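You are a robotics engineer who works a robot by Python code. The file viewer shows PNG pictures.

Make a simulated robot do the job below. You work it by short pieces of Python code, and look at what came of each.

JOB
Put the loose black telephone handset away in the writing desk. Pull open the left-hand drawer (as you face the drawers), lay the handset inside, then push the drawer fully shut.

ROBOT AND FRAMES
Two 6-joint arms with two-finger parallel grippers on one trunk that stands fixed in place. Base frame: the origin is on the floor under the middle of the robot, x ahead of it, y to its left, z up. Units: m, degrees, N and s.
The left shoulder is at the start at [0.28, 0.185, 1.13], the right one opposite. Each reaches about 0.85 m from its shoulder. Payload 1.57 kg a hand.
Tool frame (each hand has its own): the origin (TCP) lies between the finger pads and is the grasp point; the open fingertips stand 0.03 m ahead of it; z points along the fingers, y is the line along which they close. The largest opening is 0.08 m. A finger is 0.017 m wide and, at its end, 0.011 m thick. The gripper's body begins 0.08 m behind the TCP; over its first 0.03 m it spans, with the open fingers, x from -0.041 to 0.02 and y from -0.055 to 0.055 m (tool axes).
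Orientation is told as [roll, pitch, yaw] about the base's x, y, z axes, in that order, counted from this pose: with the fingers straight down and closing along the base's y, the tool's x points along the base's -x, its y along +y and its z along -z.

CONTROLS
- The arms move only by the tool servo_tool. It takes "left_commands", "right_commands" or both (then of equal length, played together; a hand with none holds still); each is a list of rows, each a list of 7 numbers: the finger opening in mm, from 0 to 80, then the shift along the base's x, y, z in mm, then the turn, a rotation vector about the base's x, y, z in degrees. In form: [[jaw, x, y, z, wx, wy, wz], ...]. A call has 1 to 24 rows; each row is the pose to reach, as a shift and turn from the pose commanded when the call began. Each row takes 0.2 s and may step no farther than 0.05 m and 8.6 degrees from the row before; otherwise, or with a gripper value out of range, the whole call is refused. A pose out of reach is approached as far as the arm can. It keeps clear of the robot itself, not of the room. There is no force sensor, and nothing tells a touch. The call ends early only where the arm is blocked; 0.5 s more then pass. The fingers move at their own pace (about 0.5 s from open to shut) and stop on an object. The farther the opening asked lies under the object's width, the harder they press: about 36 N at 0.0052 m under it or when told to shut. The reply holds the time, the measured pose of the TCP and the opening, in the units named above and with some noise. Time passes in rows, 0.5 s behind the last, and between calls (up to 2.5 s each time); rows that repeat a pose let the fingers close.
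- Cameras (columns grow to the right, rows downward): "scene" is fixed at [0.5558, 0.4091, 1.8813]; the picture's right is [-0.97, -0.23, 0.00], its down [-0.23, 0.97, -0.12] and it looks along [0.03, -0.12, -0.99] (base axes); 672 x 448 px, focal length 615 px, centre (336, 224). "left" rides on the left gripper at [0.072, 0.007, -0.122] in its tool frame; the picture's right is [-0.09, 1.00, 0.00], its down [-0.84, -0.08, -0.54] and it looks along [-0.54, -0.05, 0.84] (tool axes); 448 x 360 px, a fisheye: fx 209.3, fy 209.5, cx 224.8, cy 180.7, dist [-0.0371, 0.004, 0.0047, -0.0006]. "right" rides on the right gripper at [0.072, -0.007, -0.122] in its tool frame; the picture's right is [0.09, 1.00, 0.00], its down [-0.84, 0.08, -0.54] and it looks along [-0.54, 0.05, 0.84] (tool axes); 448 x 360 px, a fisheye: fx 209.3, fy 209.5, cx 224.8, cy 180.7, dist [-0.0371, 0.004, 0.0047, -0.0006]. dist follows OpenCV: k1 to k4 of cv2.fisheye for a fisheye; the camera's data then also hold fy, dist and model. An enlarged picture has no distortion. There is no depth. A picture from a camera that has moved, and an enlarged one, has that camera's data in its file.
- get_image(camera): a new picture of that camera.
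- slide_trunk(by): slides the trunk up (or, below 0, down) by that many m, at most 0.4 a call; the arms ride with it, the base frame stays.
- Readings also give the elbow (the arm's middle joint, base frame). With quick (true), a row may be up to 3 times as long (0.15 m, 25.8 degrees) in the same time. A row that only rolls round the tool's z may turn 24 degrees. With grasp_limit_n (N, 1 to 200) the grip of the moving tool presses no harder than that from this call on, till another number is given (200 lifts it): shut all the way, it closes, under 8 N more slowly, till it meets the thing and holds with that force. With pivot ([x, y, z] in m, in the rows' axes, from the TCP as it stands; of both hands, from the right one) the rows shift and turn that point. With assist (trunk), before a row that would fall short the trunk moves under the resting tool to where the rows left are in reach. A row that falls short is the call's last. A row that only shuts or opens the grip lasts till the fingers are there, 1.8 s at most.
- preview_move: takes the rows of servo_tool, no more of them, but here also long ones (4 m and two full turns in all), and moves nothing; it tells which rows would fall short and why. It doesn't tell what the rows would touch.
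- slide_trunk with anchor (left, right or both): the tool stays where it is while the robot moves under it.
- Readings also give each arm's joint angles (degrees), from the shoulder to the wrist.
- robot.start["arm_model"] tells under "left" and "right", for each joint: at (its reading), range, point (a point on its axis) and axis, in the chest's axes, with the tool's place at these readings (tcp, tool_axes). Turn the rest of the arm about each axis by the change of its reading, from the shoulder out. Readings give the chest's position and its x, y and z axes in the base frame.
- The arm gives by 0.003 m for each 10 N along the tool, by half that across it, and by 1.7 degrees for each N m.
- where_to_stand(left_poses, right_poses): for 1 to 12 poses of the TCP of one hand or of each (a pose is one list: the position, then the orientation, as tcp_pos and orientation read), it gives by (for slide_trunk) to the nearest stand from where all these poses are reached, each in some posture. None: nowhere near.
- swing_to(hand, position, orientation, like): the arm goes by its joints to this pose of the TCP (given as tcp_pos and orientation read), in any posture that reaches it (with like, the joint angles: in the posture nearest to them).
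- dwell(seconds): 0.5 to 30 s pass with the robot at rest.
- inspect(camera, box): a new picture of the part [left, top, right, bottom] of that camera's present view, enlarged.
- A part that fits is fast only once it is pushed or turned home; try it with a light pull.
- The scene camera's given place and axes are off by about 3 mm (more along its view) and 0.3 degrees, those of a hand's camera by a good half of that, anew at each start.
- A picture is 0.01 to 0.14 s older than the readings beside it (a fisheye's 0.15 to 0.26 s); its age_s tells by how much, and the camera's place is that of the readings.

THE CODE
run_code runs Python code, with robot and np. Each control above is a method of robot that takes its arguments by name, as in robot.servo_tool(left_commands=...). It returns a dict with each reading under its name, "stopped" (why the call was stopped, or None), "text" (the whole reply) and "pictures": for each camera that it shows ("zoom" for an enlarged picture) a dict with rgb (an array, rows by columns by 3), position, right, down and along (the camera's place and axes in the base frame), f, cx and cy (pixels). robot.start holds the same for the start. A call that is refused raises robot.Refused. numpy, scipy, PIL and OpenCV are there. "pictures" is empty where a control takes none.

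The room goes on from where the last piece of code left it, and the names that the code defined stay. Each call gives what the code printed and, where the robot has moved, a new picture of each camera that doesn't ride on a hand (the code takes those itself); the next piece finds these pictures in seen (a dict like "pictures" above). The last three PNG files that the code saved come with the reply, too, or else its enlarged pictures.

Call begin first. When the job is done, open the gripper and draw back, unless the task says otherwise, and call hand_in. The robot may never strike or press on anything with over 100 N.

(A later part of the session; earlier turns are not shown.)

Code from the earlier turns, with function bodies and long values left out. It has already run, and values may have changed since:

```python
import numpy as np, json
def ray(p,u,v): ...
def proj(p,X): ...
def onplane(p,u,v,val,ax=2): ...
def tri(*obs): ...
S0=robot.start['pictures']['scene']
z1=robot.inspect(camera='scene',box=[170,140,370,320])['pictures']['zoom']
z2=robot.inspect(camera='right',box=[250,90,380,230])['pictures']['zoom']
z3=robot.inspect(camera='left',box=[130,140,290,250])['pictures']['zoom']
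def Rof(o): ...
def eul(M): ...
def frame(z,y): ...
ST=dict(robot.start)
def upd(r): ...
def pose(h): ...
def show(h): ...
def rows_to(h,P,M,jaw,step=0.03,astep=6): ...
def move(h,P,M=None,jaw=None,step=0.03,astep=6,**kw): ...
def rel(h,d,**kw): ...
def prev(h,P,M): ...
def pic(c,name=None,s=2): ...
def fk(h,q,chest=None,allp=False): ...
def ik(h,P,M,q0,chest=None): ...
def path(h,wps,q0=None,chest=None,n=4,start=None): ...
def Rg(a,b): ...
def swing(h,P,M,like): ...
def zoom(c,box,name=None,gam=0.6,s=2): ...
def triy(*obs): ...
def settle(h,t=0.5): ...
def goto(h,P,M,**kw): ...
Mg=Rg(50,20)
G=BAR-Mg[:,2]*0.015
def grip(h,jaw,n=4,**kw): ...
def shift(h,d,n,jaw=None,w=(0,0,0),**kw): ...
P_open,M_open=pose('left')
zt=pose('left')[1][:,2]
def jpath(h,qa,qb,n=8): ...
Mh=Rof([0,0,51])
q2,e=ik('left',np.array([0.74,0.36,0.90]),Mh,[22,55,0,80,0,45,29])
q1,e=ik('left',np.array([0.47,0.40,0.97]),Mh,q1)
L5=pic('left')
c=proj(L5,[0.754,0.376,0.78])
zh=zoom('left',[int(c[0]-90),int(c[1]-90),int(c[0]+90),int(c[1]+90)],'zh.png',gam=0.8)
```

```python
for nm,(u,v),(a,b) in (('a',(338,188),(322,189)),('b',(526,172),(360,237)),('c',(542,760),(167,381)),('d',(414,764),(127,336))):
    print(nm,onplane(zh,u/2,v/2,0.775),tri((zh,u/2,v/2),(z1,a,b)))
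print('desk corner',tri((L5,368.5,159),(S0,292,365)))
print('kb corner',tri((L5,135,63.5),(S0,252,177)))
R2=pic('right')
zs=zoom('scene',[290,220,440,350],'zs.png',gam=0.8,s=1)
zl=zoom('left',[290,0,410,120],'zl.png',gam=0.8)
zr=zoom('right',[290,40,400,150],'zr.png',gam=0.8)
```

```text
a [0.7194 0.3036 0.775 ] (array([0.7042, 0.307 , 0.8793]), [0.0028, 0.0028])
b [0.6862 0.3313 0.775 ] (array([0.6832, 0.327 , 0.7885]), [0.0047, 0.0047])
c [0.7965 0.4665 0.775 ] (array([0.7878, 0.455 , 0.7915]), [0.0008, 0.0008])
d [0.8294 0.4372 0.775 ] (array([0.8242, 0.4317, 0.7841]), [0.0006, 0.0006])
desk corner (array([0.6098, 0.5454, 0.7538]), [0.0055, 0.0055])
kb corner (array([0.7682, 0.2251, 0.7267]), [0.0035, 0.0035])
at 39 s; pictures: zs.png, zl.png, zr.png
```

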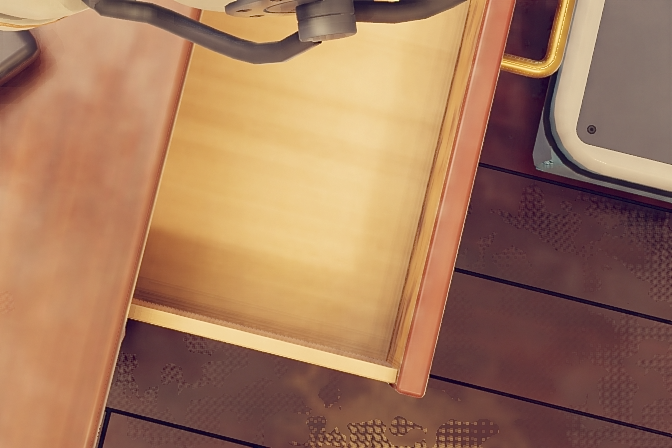

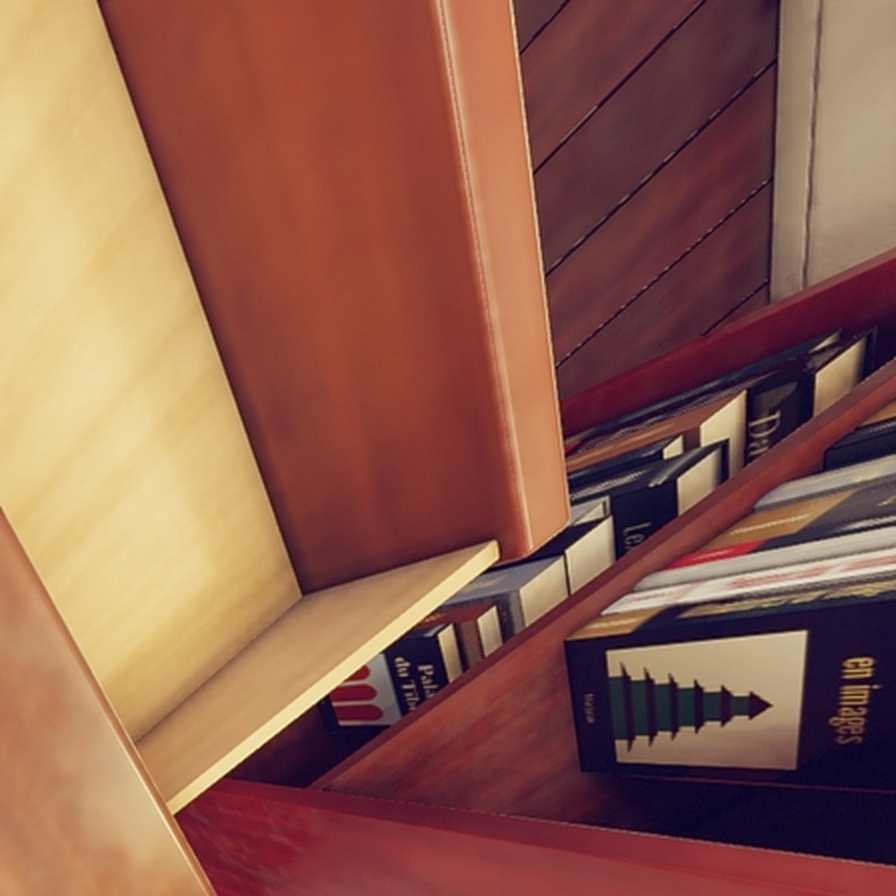

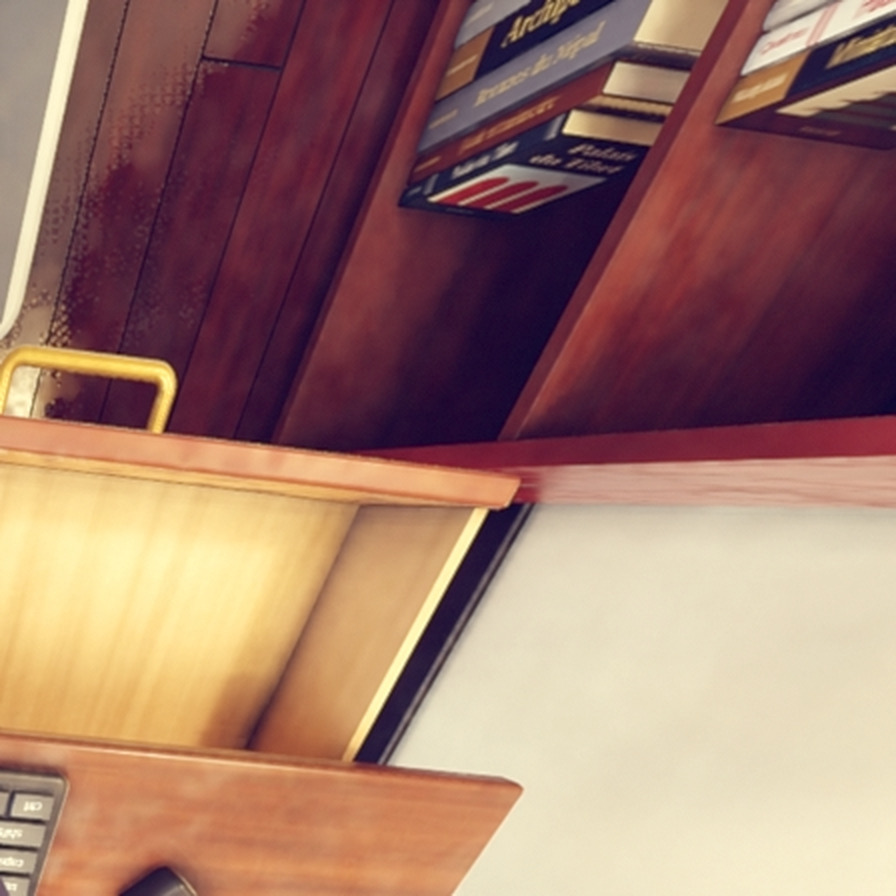

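```python
print('floor corner',tri((zl,302/2,595/2),(zr,358/2,505/2)))
print('side top inner',tri((zl,494/2,541/2),(zr,477/2,508/2),(zs,396,369)),tri((zl,494/2,541/2),(zr,477/2,508/2)))
print('front top outer corner',tri((zl,570/2,522/2),(zr,520/2,479/2),(zs,423,397)))
print('desk corner',tri((L5,368.5,159),(zr,523/2,786/2)),tri((z3,410,147),(zr,523/2,786/2)),tri((z3,410,147),(L5,368.5,159)))
print('handset corners hand cams')
print(tri((zh,338/2,188/2),(z2,206,296)),tri((zh,526/2,172/2),(z2,247,268)),tri((zh,542/2,760/2),(z2,336,384)),tri((zh,414/2,764/2),(z2,297,402)))
print(tri((zh,542/2,760/2),(z3,327,306)),tri((zh,414/2,764/2),(z3,305,330)),tri((zh,338/2,188/2),(z3,172,265)))
```

```text
floor corner (array([0.4622, 0.4464, 0.6157]), [0.0003, 0.0003])
side top inner (array([0.462 , 0.4439, 0.7183]), [0.0035, 0.0012, 0.0044]) (array([0.4624, 0.4477, 0.7151]), [0.0002, 0.0002])
front top outer corner (array([0.4459, 0.4546, 0.7246]), [0.0034, 0.0017, 0.0048])
desk corner (array([0.6126, 0.5541, 0.7463]), [0.001, 0.001]) (array([0.6142, 0.5583, 0.7417]), [0.0005, 0.0005]) (array([0.6121, 0.5571, 0.7454]), [0.0006, 0.0006])
handset corners hand cams
(array([0.7216, 0.3029, 0.7549]), [0.0002, 0.0002]) (array([0.6871, 0.3318, 0.7532]), [0.0021, 0.0021]) (array([0.7962, 0.461 , 0.7802]), [0.0029, 0.0029]) (array([0.8295, 0.4364, 0.776 ]), [0.0007, 0.0007])
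(array([0.7979, 0.469 , 0.77  ]), [0.0011, 0.0011]) (array([0.8337, 0.4411, 0.7692]), [0.0006, 0.0006]) (array([0.7206, 0.3044, 0.7685]), [0.0012, 0.0012])
at 39 s; pictures: none, as the robot has not moved
```

```python
goto('left',np.array([0.757,0.383,0.83]),Mh,jaw=70)
goto('left',np.array([0.757,0.383,0.785]),Mh,step=0.01)
L6=pic('left')
zr=zoom('right',[300,130,400,230],'zr.png',gam=0.8)
```

```text
left 40.1 [0.7558, 0.3811, 0.8294] [0.0, 0.0, 50.8] w 0.0698 q [22.4, 70.7, 0.0, 75.0, -0.1, 34.3, 28.5] elb [0.578, 0.3084, 1.2735] chest [0.2801, -0.0009, 1.2001] stop None
 err [-0.0007 -0.0026 -0.0012] 0.2
left 42.1 [0.7576, 0.3847, 0.7858] [0.0, 0.0, 50.8] w 0.0698 q [22.7, 77.4, 0.0, 69.6, -0.1, 32.9, 28.2] elb [0.5852, 0.3142, 1.2379] chest [0.2802, -0.0008, 1.2001] stop None
 err [0.0005 0.002  0.002 ] 0.2
at 43 s; pictures: scene, left.png, zr.png
```

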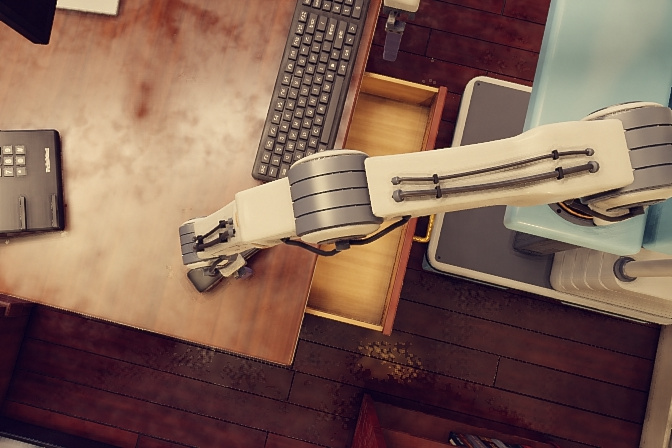

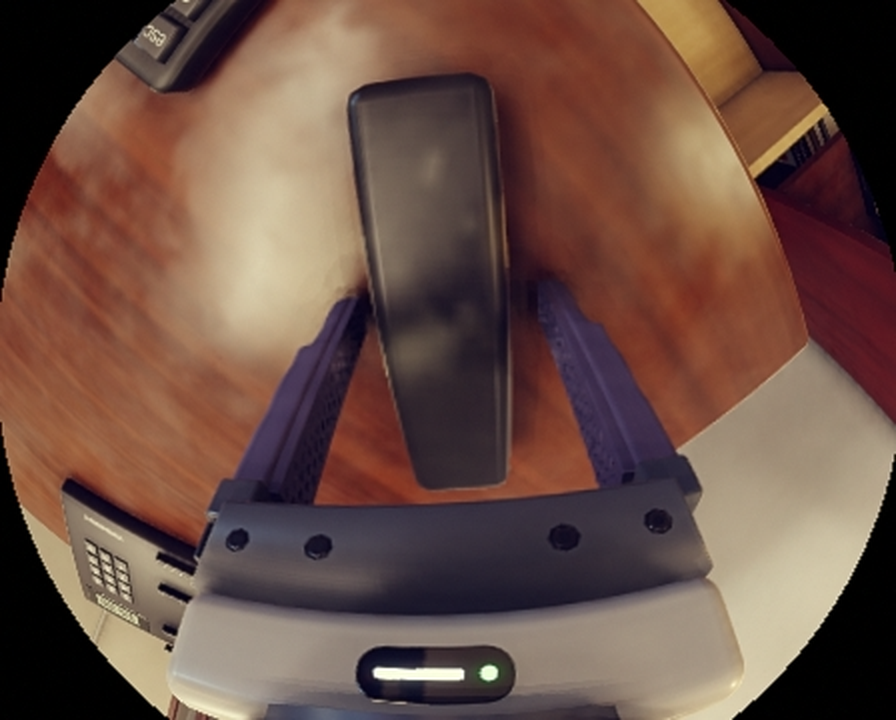

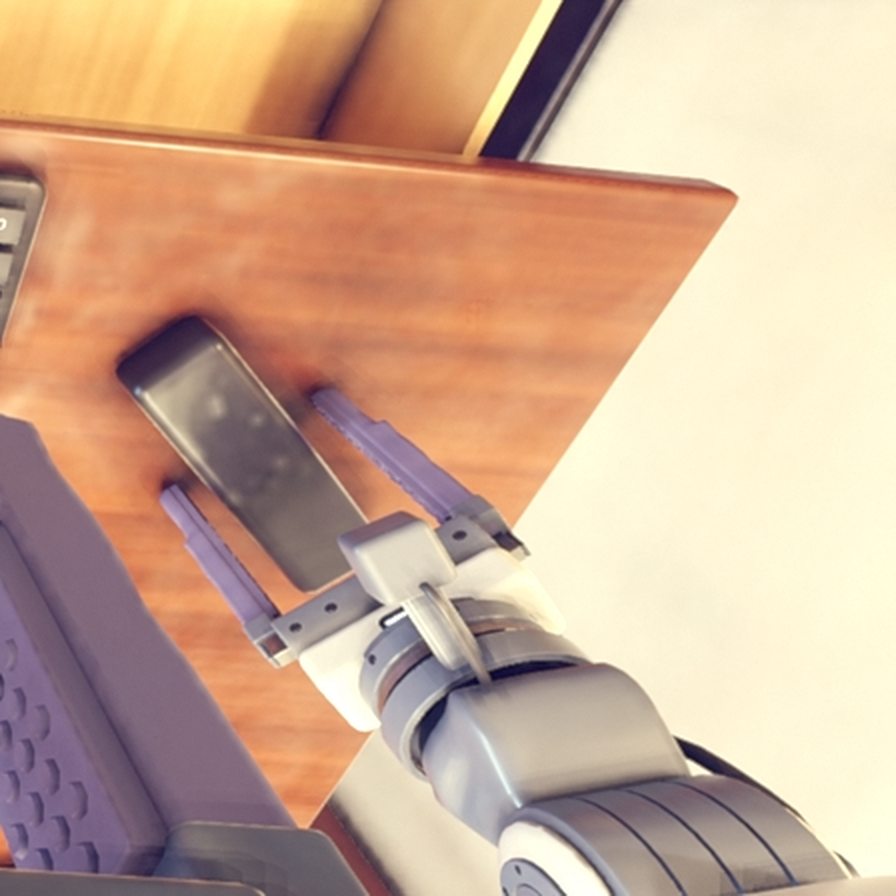

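```python
shift('left',[0.0014,-0.0014,-0.001],2)
grip('left',0,n=6,grasp_limit_n=25)
settle('left')
P_pick,M_pick=pose('left')
L7=pic('left','l7.png')
shift('left',[0,0,0.025],5)
L8=pic('left','l8.png')
zr=zoom('right',[300,130,400,230],'zr.png',gam=0.8)
```

```text
left 43.9 [0.7583, 0.3836, 0.785] [0.0, -0.1, 50.8] w 0.0698 q [22.4, 77.7, 0.0, 69.2, -0.2, 32.9, 28.6] elb [0.5841, 0.3088, 1.2337] chest [0.2802, -0.0008, 1.2] stop None
 moved [ 0.0008 -0.0014 -0.002 ]
left 46.2 [0.7585, 0.3837, 0.7855] [0.0, -0.1, 51.2] w 0.0396 q [22.4, 77.7, 0.0, 69.2, 0.0, 32.9, 28.9] elb [0.5835, 0.311, 1.2375] chest [0.2802, -0.0009, 1.2] stop None
left 46.7 [0.7584, 0.3837, 0.7855] [0.0, -0.2, 51.2] w 0.0396 q [22.4, 77.6, 0.0, 69.3, -0.1, 32.8, 28.9] elb [0.5835, 0.311, 1.2375] chest [0.2802, -0.0009, 1.2] stop None
left 48.8 [0.7597, 0.3838, 0.8096] [0.0, -0.1, 51.3] w 0.0396 q [22.4, 73.8, 0.0, 72.2, 0.0, 33.8, 28.9] elb [0.5817, 0.3083, 1.2565] chest [0.2803, -0.0008, 1.2] stop None
 moved [0.0013 0.0001 0.0241]
at 49 s; pictures: scene, l7.png, l8.png, zr.png
```

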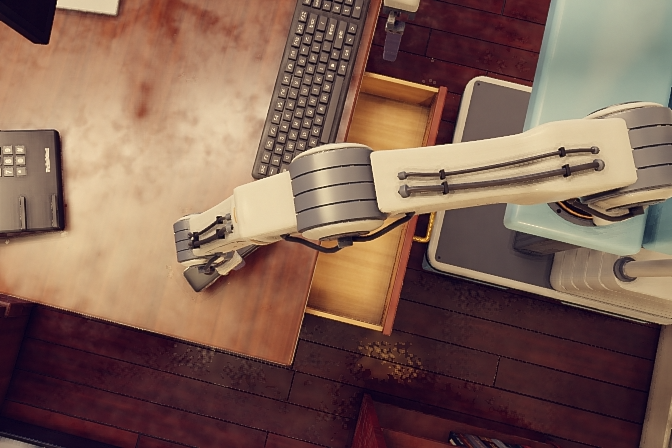

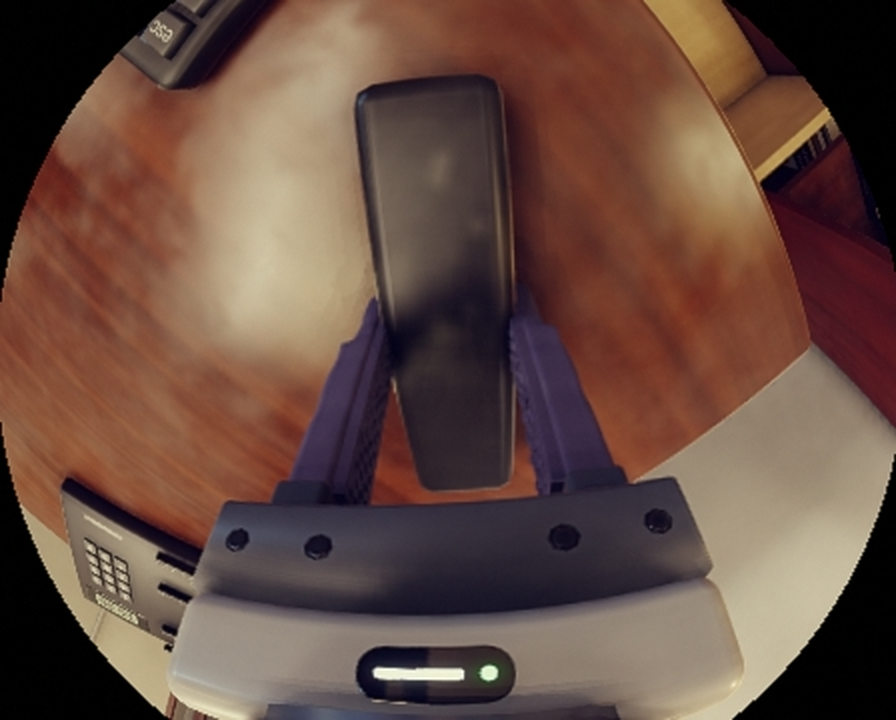

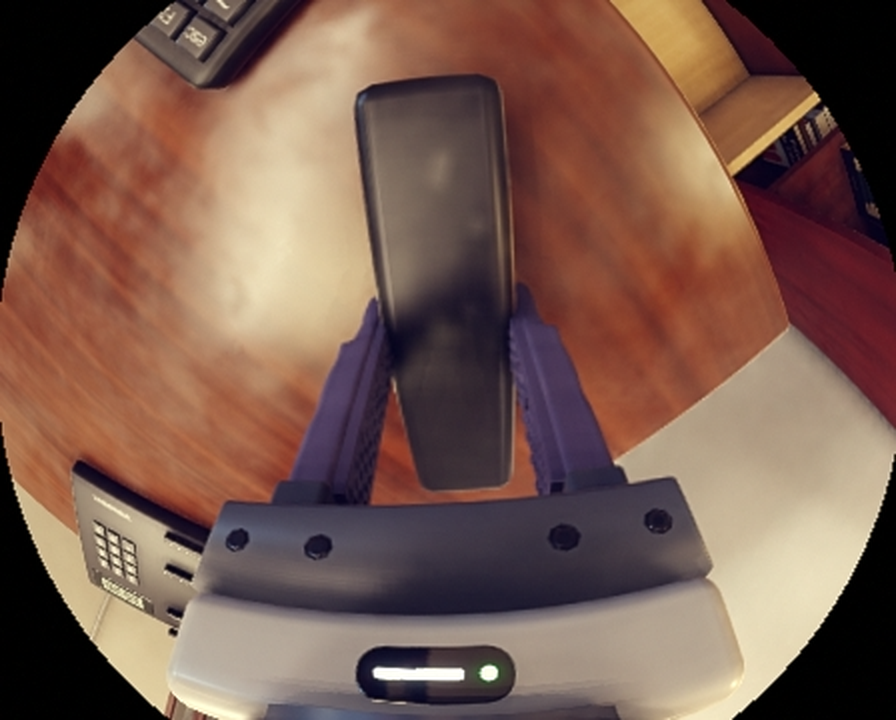

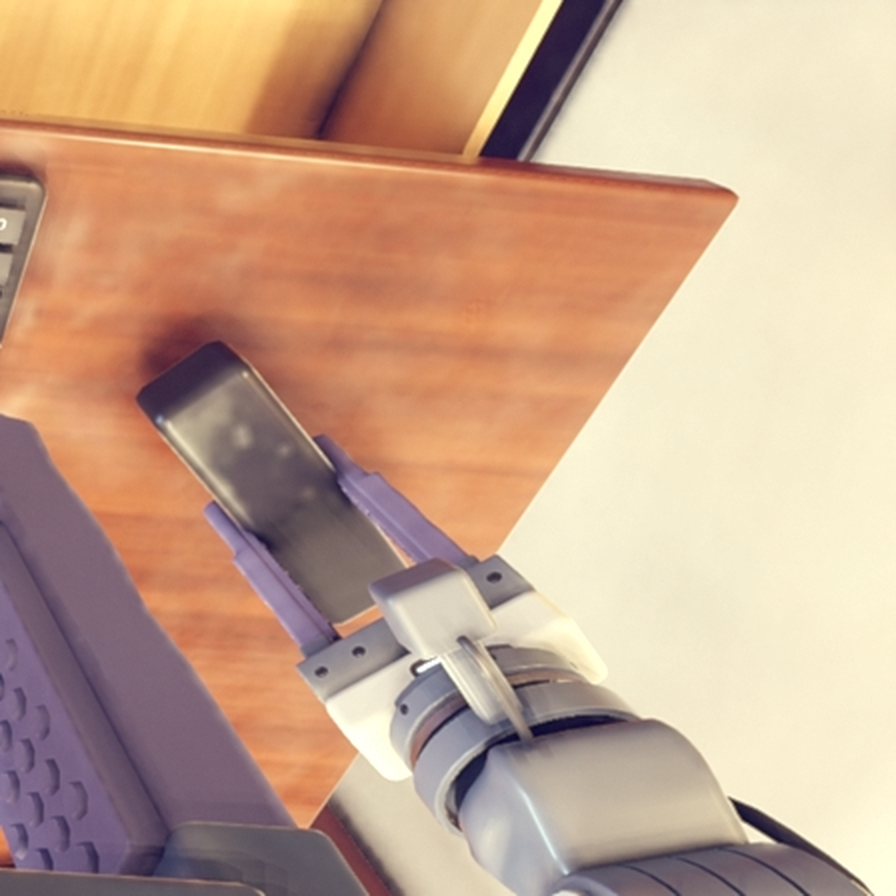

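```python
shift('left',[0,0,0.06],5)
Mp=Rof([0,0,90])
qp,e=ik('left',np.array([0.533,0.28,0.83]),Mp,[21,58,0,134,0,-12,69]);print(qp,e)
jpath('left',ST['left_joint angles'],qp,6)
swing('left',[0.533,0.28,0.83],Mp,qp)
settle('left')
L9=pic('left');R3=pic('right')
prev('left',[0.533,0.28,0.654],Mp)
```

```text
left 50.8 [0.7587, 0.3828, 0.8703] [0.0, -0.1, 51.3] w 0.0396 q [22.4, 65.2, 0.0, 77.6, 0.0, 37.1, 28.9] elb [0.5678, 0.3039, 1.3086] chest [0.2803, -0.0008, 1.2] stop None
 moved [-0.001  -0.001   0.0607]
[ 20.7759  57.3569   0.     134.5766  -0.0144 -11.9389  69.2408] 3.190033656406531e-13
tcp [0.759 0.382 0.87 ] tip [0.759 0.382 0.84 ] elb [0.57 0.3  1.31] wr [0.76 0.38 1.09]
tcp [0.728 0.366 0.85 ] tip [0.728 0.366 0.82 ] elb [0.57 0.3  1.31] wr [0.73 0.37 1.08]
tcp [0.693 0.35  0.835] tip [0.693 0.35  0.805] elb [0.57 0.3  1.32] wr [0.69 0.35 1.06]
tcp [0.656 0.333 0.825] tip [0.656 0.333 0.795] elb [0.56 0.3  1.33] wr [0.66 0.33 1.05]
tcp [0.616 0.315 0.821] tip [0.616 0.315 0.791] elb [0.56 0.29 1.33] wr [0.62 0.32 1.05]
tcp [0.575 0.297 0.823] tip [0.575 0.297 0.793] elb [0.56 0.29 1.34] wr [0.57 0.3  1.05]
tcp [0.533 0.28  0.83 ] tip [0.533 0.28  0.8  ] elb [0.56 0.29 1.35] wr [0.53 0.28 1.06]
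left 53.1 [0.5327, 0.2787, 0.8293] [0.0, -0.1, 90.2] w 0.0396 q [20.5, 57.3, 0.0, 134.6, 0.3, -11.9, 69.4] elb [0.5574, 0.2899, 1.3479] chest [0.2802, -0.0008, 1.2] stop None
left 53.6 [0.5329, 0.2787, 0.8293] [0.0, -0.1, 90.2] w 0.0396 q [20.5, 57.3, 0.0, 134.6, 0.2, -11.8, 69.4] elb [0.5574, 0.2899, 1.3479] chest [0.2802, -0.0008, 1.2] stop None
every row is in reach
at 54 s; pictures: scene, left.png, right.png
```

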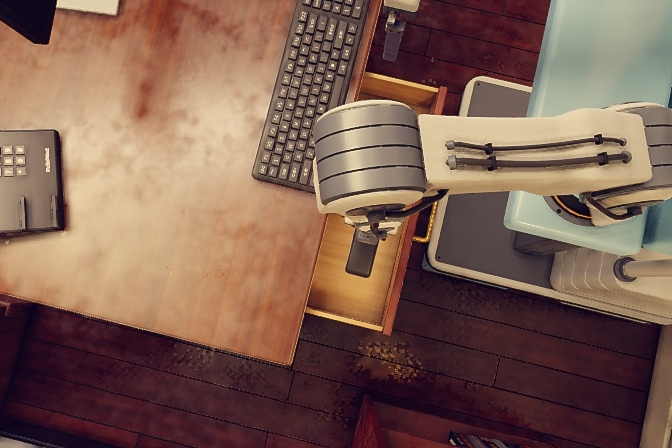

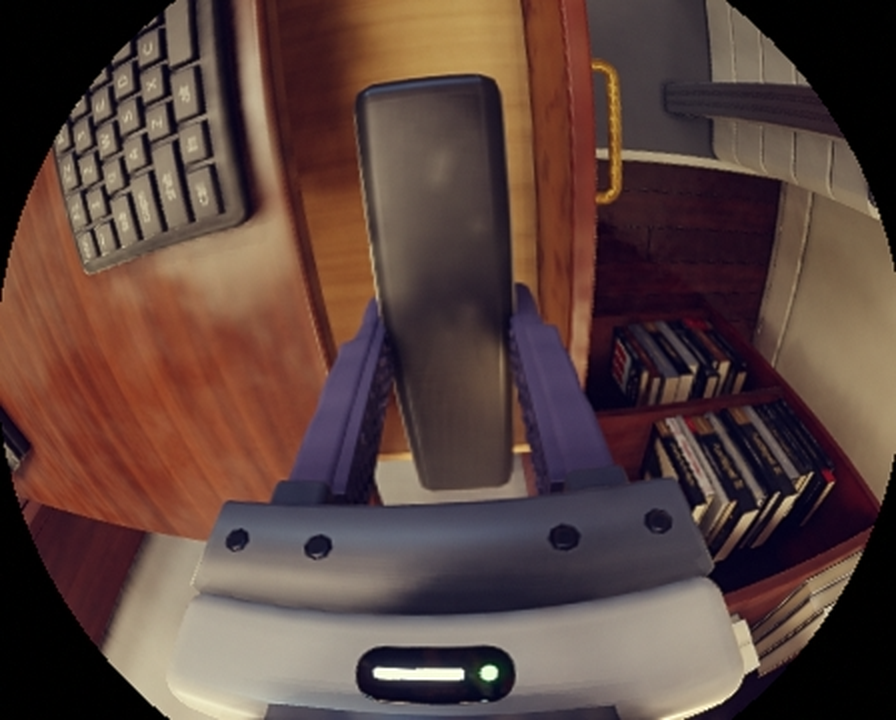

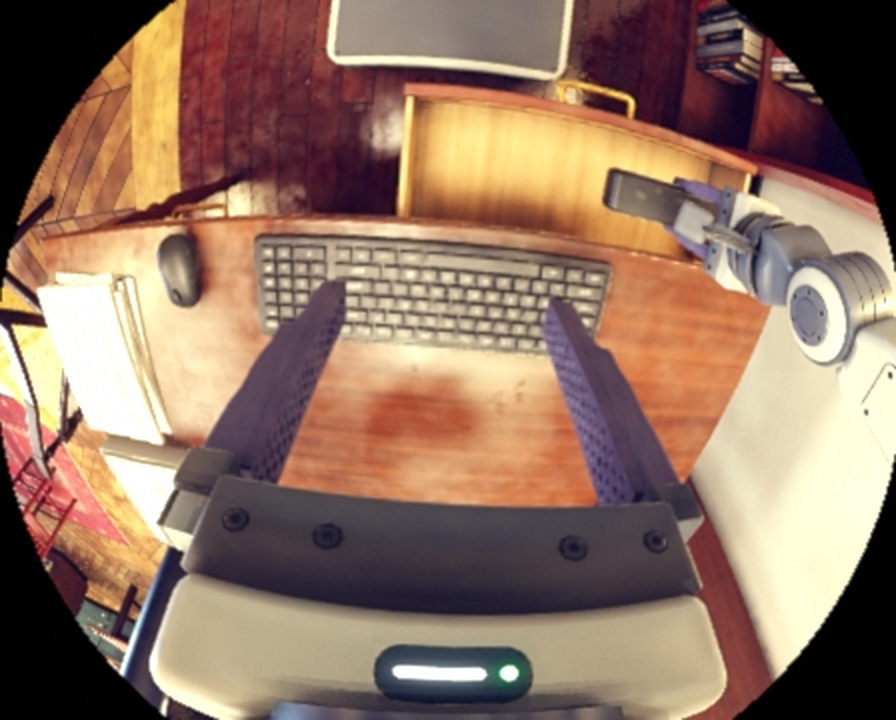

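```python
goto('left',np.array([0.533,0.27,0.74]),Mp,step=0.015)
goto('left',np.array([0.533,0.27,0.675]),Mp,step=0.01)
L10=pic('left')
zr=zoom('right',[250,50,380,160],'zr.png',gam=0.9)
```

```text
left 55.2 [0.5322, 0.2729, 0.7404] [0.0, -0.1, 90.2] w 0.0396 q [19.0, 74.5, 0.0, 123.9, 0.1, -18.3, 71.0] elb [0.5859, 0.2904, 1.2551] chest [0.2802, -0.0008, 1.2] stop None
 err [-0.0008  0.0028  0.0002] 0.22
left 57.5 [0.5344, 0.2693, 0.6735] [0.3, 0.0, 89.6] w 0.0396 q [18.3, 86.3, 0.0, 112.9, 0.1, -19.0, 71.2] elb [0.5932, 0.2898, 1.1865] chest [0.2802, -0.0008, 1.2] stop None
 err [ 0.0015 -0.0007 -0.0015] 0.45
at 58 s; pictures: scene, left.png, zr.png
```

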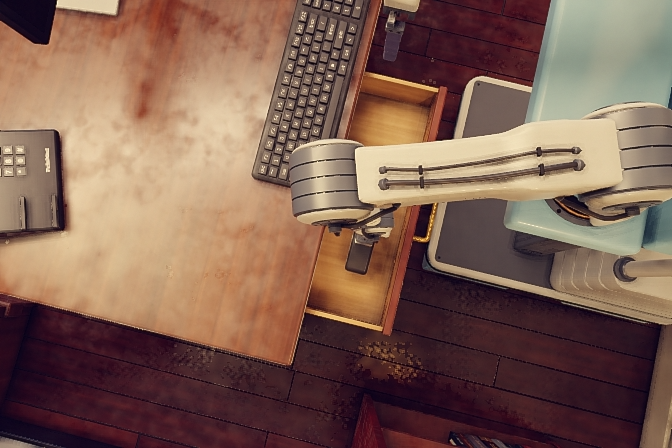

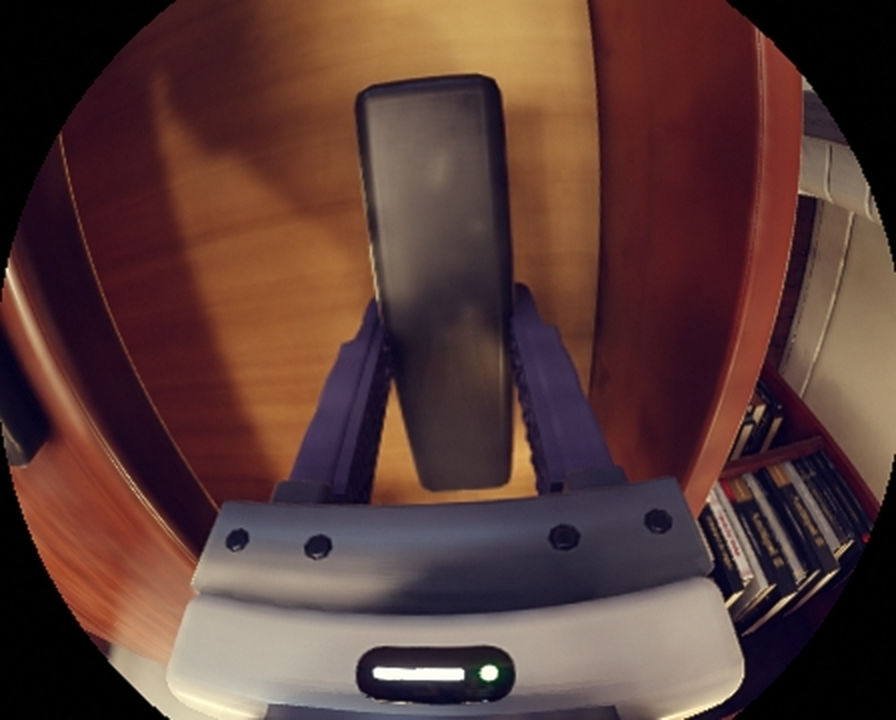

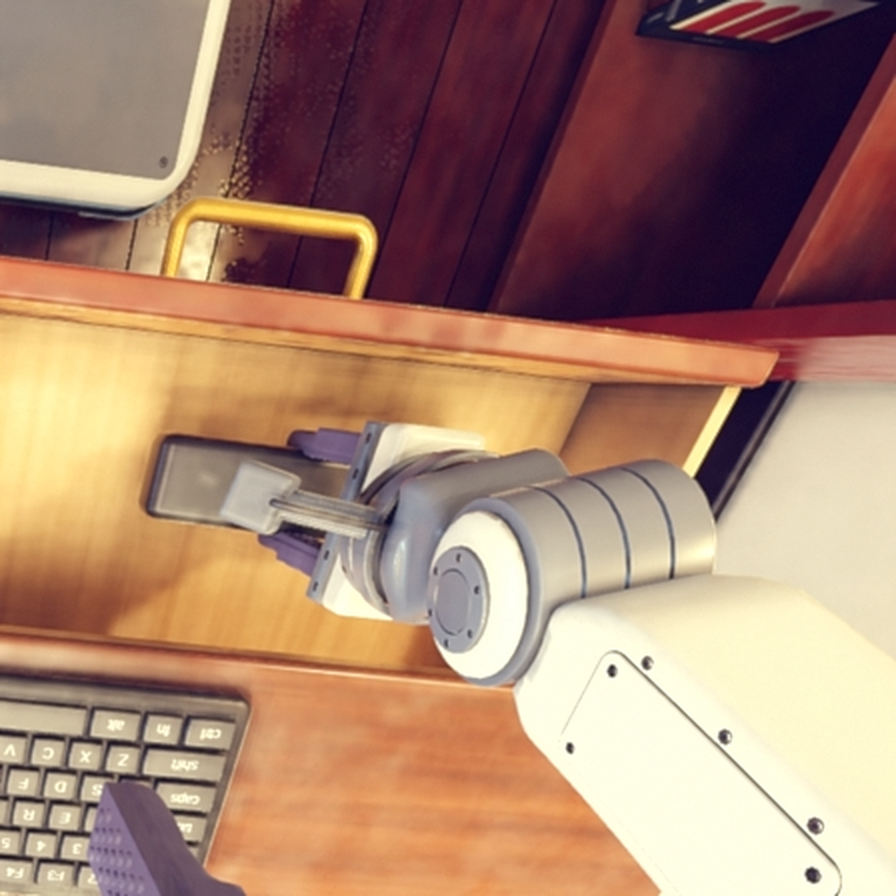

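```python
shift('left',[0,0,-0.016],5)
a=pic('left','a.png')
shift('left',[0,0,-0.003],2)
shift('left',[0,0,-0.003],2)
b=pic('left','b.png')
```

```text
left 59.9 [0.5338, 0.2695, 0.6596] [0.2, 0.0, 89.6] w 0.0396 q [18.3, 88.8, 0.0, 110.1, 0.1, -18.8, 71.2] elb [0.593, 0.2879, 1.1728] chest [0.2802, -0.0008, 1.2] stop None
 moved [-0.0007  0.0002 -0.0139]
left 61.2 [0.5344, 0.2693, 0.6581] [0.2, 0.0, 89.6] w 0.0396 q [18.3, 89.3, 0.0, 109.7, 0.1, -18.8, 71.2] elb [0.592, 0.2877, 1.1691] chest [0.2802, -0.0008, 1.2] stop None
 moved [ 0.0006 -0.0002 -0.0015]
left 62.6 [0.5332, 0.2687, 0.6535] [0.2, 0.0, 89.6] w 0.0396 q [18.1, 89.8, 0.0, 109.1, 0.1, -18.8, 71.4] elb [0.5936, 0.2885, 1.1641] chest [0.2802, -0.0008, 1.2] stop None
 moved [-0.0012 -0.0006 -0.0046]
at 63 s; pictures: scene, a.png, b.png
```

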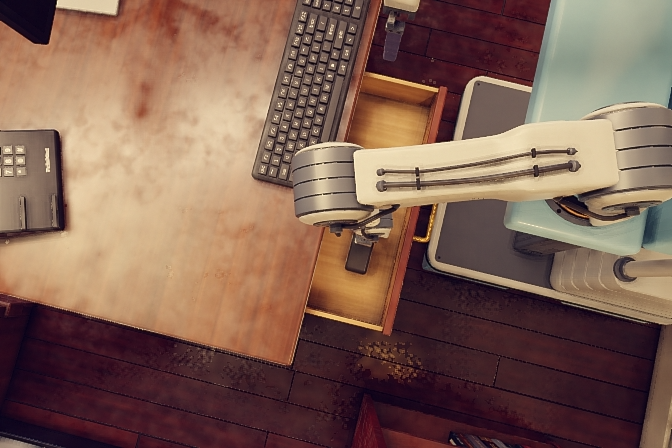

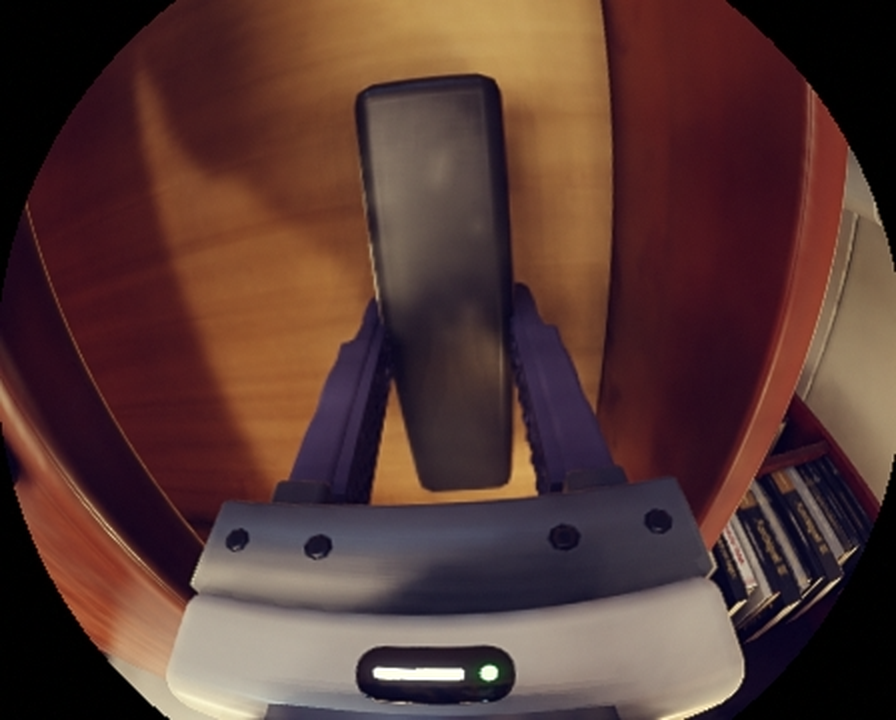

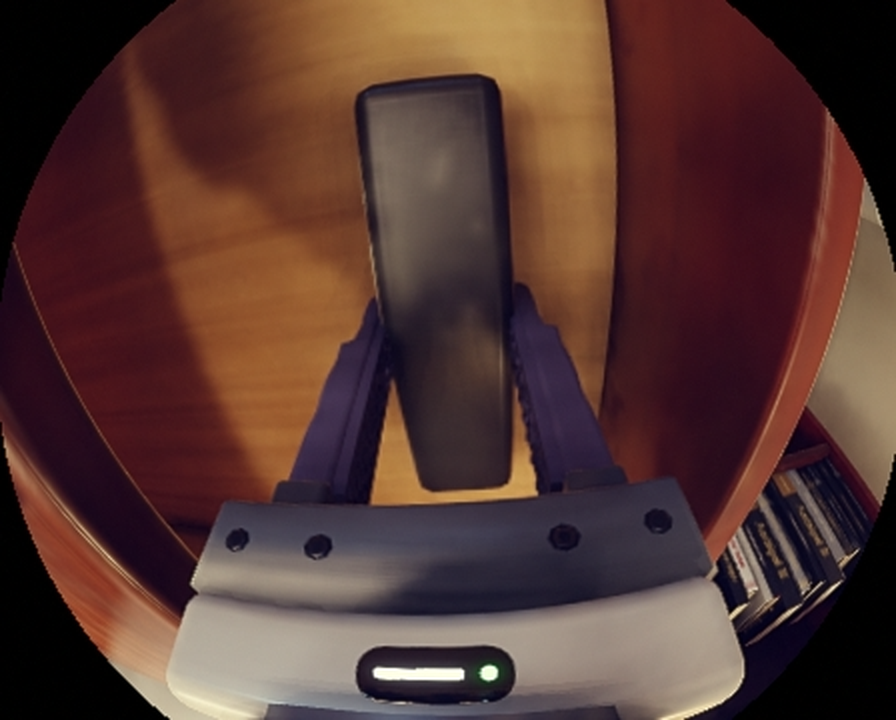

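```python
z0=pose('left')[0][2]
for i in range(4):
    shift('left',[0,0,-0.0025],2)
    lag=pose('left')[0][2]-(z0-0.0025*(i+1)); print('lag',round(lag,4))
    if lag>0.0022: break
b=pic('left','b.png')
```

```text
left 64.0 [0.5326, 0.2672, 0.6519] [0.2, 0.0, 89.6] w 0.0396 q [18.1, 90.3, 0.0, 108.7, 0.1, -18.9, 71.4] elb [0.5931, 0.2846, 1.1629] chest [0.2802, -0.0008, 1.2] stop None
 moved [-0.0006 -0.0015 -0.0016]
lag 0.0009
left 65.2 [0.534, 0.2683, 0.6482] [0.2, 0.0, 89.6] w 0.0396 q [18.1, 90.7, 0.0, 108.2, 0.1, -18.8, 71.4] elb [0.5934, 0.2862, 1.1567] chest [0.2802, -0.0008, 1.2] stop None
 moved [ 0.0014  0.0011 -0.0037]
lag -0.0003
left 66.3 [0.5338, 0.2689, 0.6482] [-0.1, -0.1, 89.6] w 0.0396 q [18.0, 90.8, 0.0, 108.1, 0.4, -19.0, 71.3] elb [0.5911, 0.2877, 1.1614] chest [0.2801, -0.0009, 1.2001] stop None
 moved [-0.0002  0.0006  0.    ]
lag 0.0022
left 67.5 [0.5339, 0.2689, 0.6482] [-0.1, -0.1, 89.6] w 0.0396 q [18.1, 90.8, 0.0, 108.0, 0.2, -18.8, 71.3] elb [0.5911, 0.2877, 1.1614] chest [0.2799, -0.001, 1.2002] stop None
 moved [0.0001 0.     0.    ]
lag 0.0047
at 67 s; pictures: scene, b.png
```

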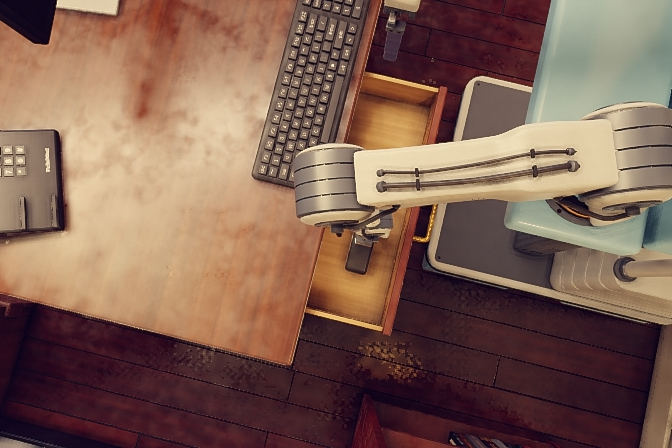

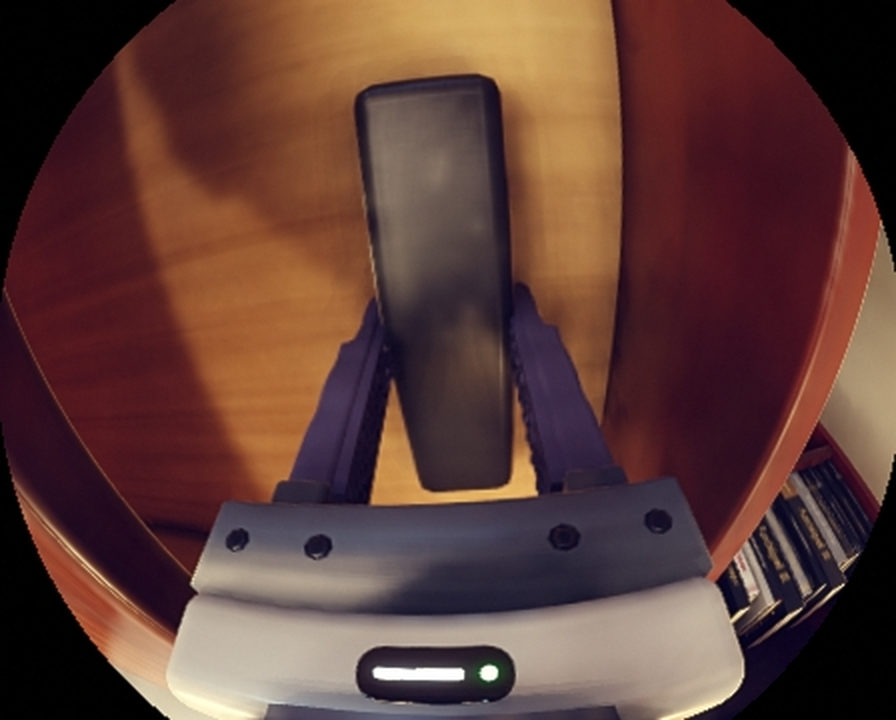

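```python
shift('left',[0,0,0.0035],2)
grip('left',62,n=4)
settle('left')
pic('left','a.png')
shift('left',[0,0,0.05],6)
shift('left',[0,0,0.12],8)
L11=pic('left','b.png');R4=pic('right')
```

```text
left 68.6 [0.534, 0.269, 0.6482] [0.1, -0.1, 89.6] w 0.0396 q [18.1, 90.8, 0.0, 108.0, 0.2, -18.8, 71.4] elb [0.5911, 0.2877, 1.1614] chest [0.2802, -0.0008, 1.2] stop None
 moved [0.0001 0.0001 0.    ]
left 69.7 [0.534, 0.2693, 0.6481] [0.0, 0.4, 89.6] w 0.0615 q [18.6, 90.8, 0.0, 108.0, -1.3, -18.7, 72.3] elb [0.591, 0.2871, 1.1575] chest [0.2802, -0.0008, 1.2] stop None
left 70.2 [0.534, 0.2693, 0.6481] [0.0, 0.4, 89.6] w 0.0615 q [18.6, 90.8, 0.0, 108.0, -1.3, -18.7, 72.3] elb [0.591, 0.2871, 1.1575] chest [0.2802, -0.0008, 1.2] stop None
left 72.5 [0.534, 0.2684, 0.6972] [0.0, 0.4, 89.6] w 0.0615 q [18.5, 82.4, 0.0, 116.8, -1.3, -19.2, 72.4] elb [0.5927, 0.288, 1.2075] chest [0.2802, -0.0008, 1.2] stop None
 moved [ 0.     -0.0009  0.0491]
left 75.0 [0.5341, 0.2689, 0.8182] [0.0, 0.4, 89.6] w 0.0615 q [18.5, 59.9, 0.0, 133.8, -1.8, -13.6, 72.8] elb [0.5678, 0.2802, 1.3319] chest [0.2802, -0.0008, 1.2] stop None
 moved [0.0001 0.0005 0.121 ]
at 75 s; pictures: scene, a.png, b.png, right.png
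```

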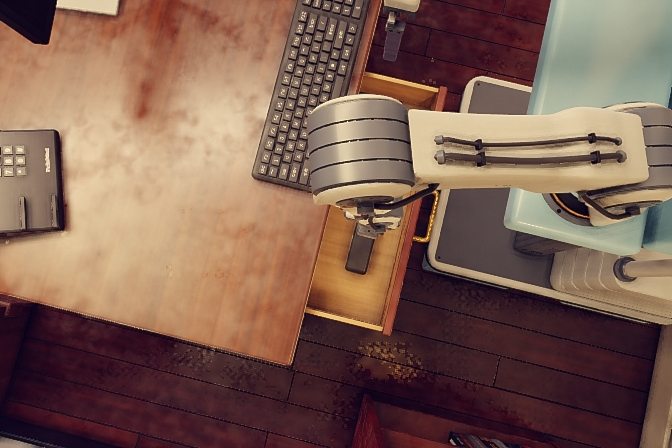

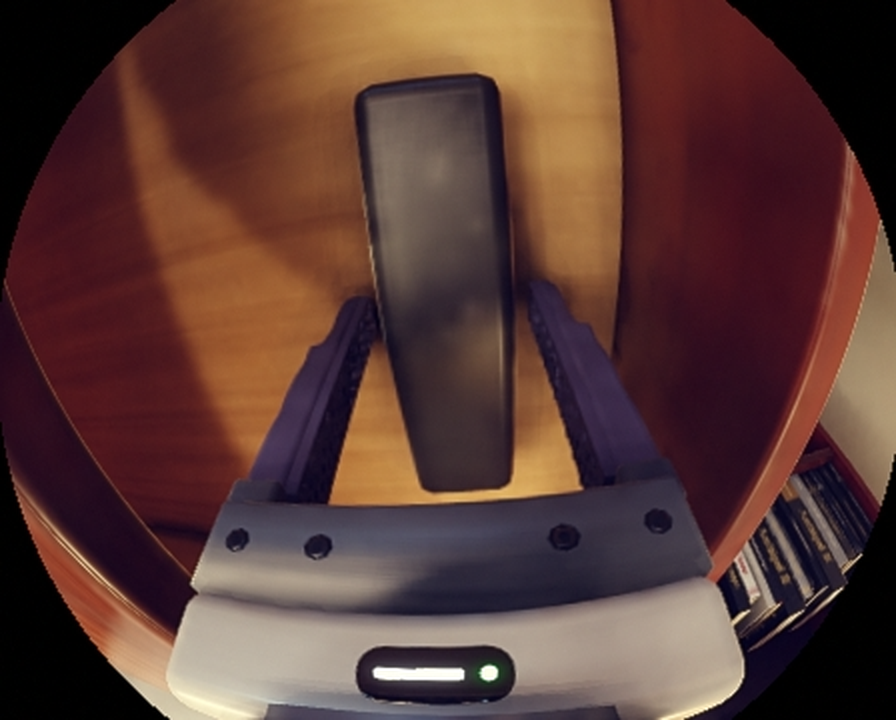

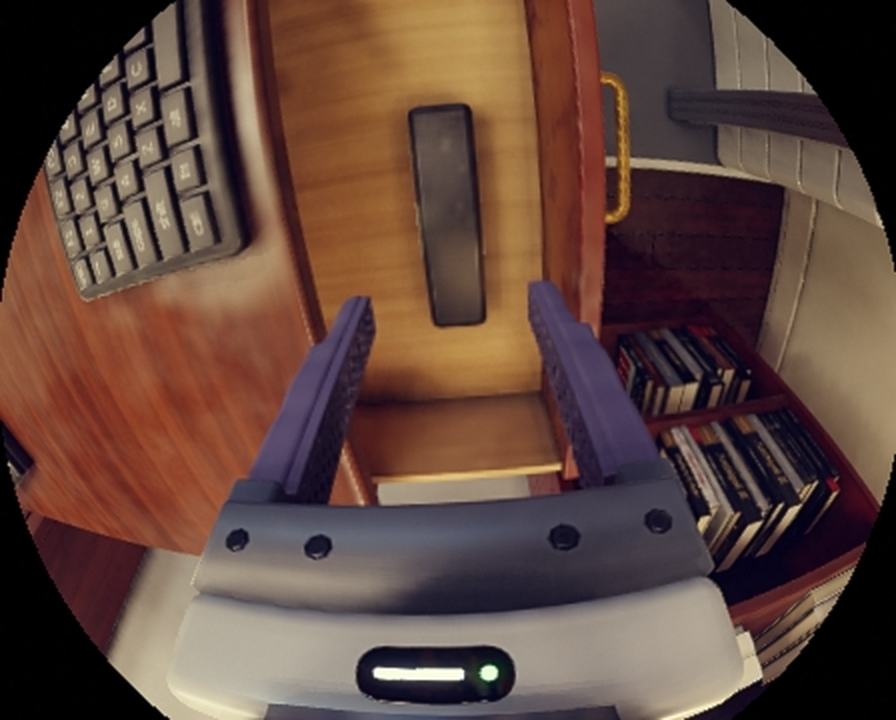

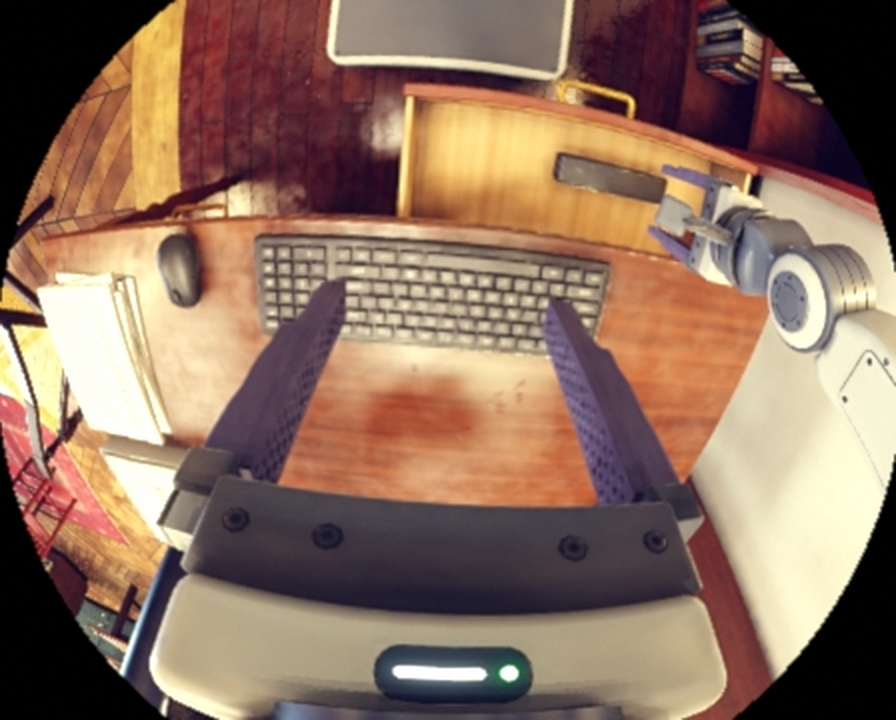

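```python
M40=Rg(40,20)
Pa=np.array([0.385,0.27,0.80])
qa,e=ik('left',Pa,M40,[107.7,93,0,136.5,-65.4,-31.3,27.4]);print(qa,e)
jpath('left',ST['left_joint angles'],qa,8)
G2=np.array([0.4088,0.213,0.664])-M40[:,2]*0.015;print(G2,P_open)
path('left',[(G2-M40[:,2]*0.04,M40),(G2,M40),(G2+[0.075,0,0],Mg),(G,Mg)],q0=qa,start=(Pa,M40),n=3)
```

```text
[100.7731  82.9958   0.     138.0765 -75.7314 -33.1078  45.6259] 1.6307981611149061e-13
tcp [0.534 0.267 0.818] tip [0.534 0.267 0.788] elb [0.57 0.28 1.33] wr [0.53 0.27 1.04]
tcp [0.506 0.295 0.805] tip [0.506 0.293 0.775] elb [0.55 0.33 1.32] wr [0.5  0.31 1.03]
tcp [0.476 0.312 0.794] tip [0.477 0.308 0.765] elb [0.52 0.38 1.3 ] wr [0.47 0.34 1.02]
tcp [0.448 0.319 0.786] tip [0.45  0.313 0.757] elb [0.49 0.43 1.29] wr [0.43 0.36 1.01]
tcp [0.423 0.317 0.781] tip [0.427 0.31  0.752] elb [0.44 0.46 1.27] wr [0.39 0.37 1.  ]
tcp [0.403 0.309 0.779] tip [0.41  0.3   0.751] elb [0.39 0.49 1.25] wr [0.35 0.38 0.99]
tcp [0.39  0.297 0.781] tip [0.401 0.286 0.755] elb [0.34 0.51 1.24] wr [0.31 0.37 0.98]
tcp [0.385 0.283 0.788] tip [0.399 0.272 0.764] elb [0.28 0.51 1.22] wr [0.28 0.36 0.97]
tcp [0.385 0.27  0.8  ] tip [0.403 0.26  0.778] elb [0.22 0.51 1.2 ] wr [0.25 0.35 0.96]
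[0.3997 0.2181 0.6748] [0.3996 0.2192 0.6741]
[0.3819 0.2573 0.7679] [103  90   0 134 -73 -32  41] err 0.0 elb [0.21 0.5  1.17] wr [0.25 0.33 0.93]
[0.3787 0.2445 0.7357] [105  96   0 129 -72 -31  37] err 0.0 elb [0.2  0.5  1.13] wr [0.24 0.32 0.9 ]
[0.3756 0.2318 0.7036] [108 102   0 123 -72 -30  35] err 0.0 elb [0.18 0.48 1.1 ] wr [0.24 0.31 0.87]
[0.3836 0.2273 0.694 ] [105 104   0 122 -70 -32  35] err 0.0 elb [0.2  0.48 1.08] wr [0.25 0.3  0.86]
[0.3917 0.2227 0.6844] [102 107   0 120 -68 -34  36] err 0.0 elb [0.22 0.48 1.07] wr [0.26 0.3  0.85]
[0.3997 0.2181 0.6748] [ 98 109   0 118 -67 -37  37] err 0.0 elb [0.24 0.48 1.06] wr [0.26 0.29 0.84]
[0.4247 0.2181 0.6748] [ 90 110   0 117 -68 -44  43] err 0.0 elb [0.28 0.48 1.06] wr [0.28 0.29 0.83]
[0.4497 0.2181 0.6748] [ 82 111   0 114 -68 -51  48] err 0.0 elb [0.32 0.48 1.05] wr [0.3  0.3  0.82]
[0.4747 0.2181 0.6748] [ 74 112   0 112 -67 -59  53] err 0.0 elb [0.36 0.46 1.05] wr [0.31 0.3  0.81]
[0.5162 0.2181 0.6742] [ 56 110   0 111 -59 -68  62] err 0.0 elb [0.44 0.43 1.05] wr [0.35 0.3  0.81]
[0.5577 0.2181 0.6736] [ 44 108   0 108 -52 -71  71] err 0.0 elb [0.5  0.39 1.07] wr [0.4  0.3  0.81]
[0.5992 0.2181 0.6731] [ 35 105   0 105 -47 -71  79] err 0.0 elb [0.53 0.36 1.08] wr [0.44 0.3  0.81]
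at 75 s; pictures: none, as the robot has not moved
```

```python
shift('left',[0,0.01,0.03],3,jaw=21)
Pa=np.array([0.385,0.27,0.82])
qa,e=ik('left',Pa,M40,qa)
swing('left',Pa,M40,qa)
goto('left',G2-M40[:,2]*0.035,M40,step=0.015,grasp_limit_n=35)
L12=pic('left')
B2=np.array([0.4088,0.213,0.664])
c=proj(L12,B2);print(c)
zd=zoom('left',[int(c[0]-70),int(c[1]-70),int(c[0]+70),int(c[1]+70)],'zd.png')
for y in (0.165,0.213,0.261): print(2*proj(zd,[B2[0],y,0.664]))
```

```text
left 77.0 [0.5347, 0.279, 0.8476] [0.0, 0.3, 89.6] w 0.0207 q [20.4, 54.0, 0.0, 136.1, -1.9, -10.0, 71.1] elb [0.5482, 0.283, 1.3657] chest [0.2802, -0.0008, 1.2] stop None
 moved [0.0006 0.0101 0.0294]
left 80.2 [0.3846, 0.2713, 0.8196] [-42.0, 15.3, 77.0] w 0.0207 q [101.0, 79.7, 0.0, 141.4, -76.0, -33.1, 45.9] elb [0.2163, 0.5077, 1.2223] chest [0.2801, -0.0008, 1.2001] stop None
left 82.4 [0.3793, 0.229, 0.7011] [-41.6, 15.1, 76.8] w 0.0207 q [106.5, 103.3, 0.0, 122.9, -70.2, -30.6, 34.0] elb [0.1888, 0.4859, 1.0875] chest [0.2802, -0.0008, 1.2001] stop None
 err [ 0.0009 -0.0013  0.0008] 0.3
[226.0666 145.6567]
[418.0339 168.863 ]
[446.2424 491.9454]
[471.3886 779.9546]
at 83 s; pictures: scene, left.png, zd.png
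```

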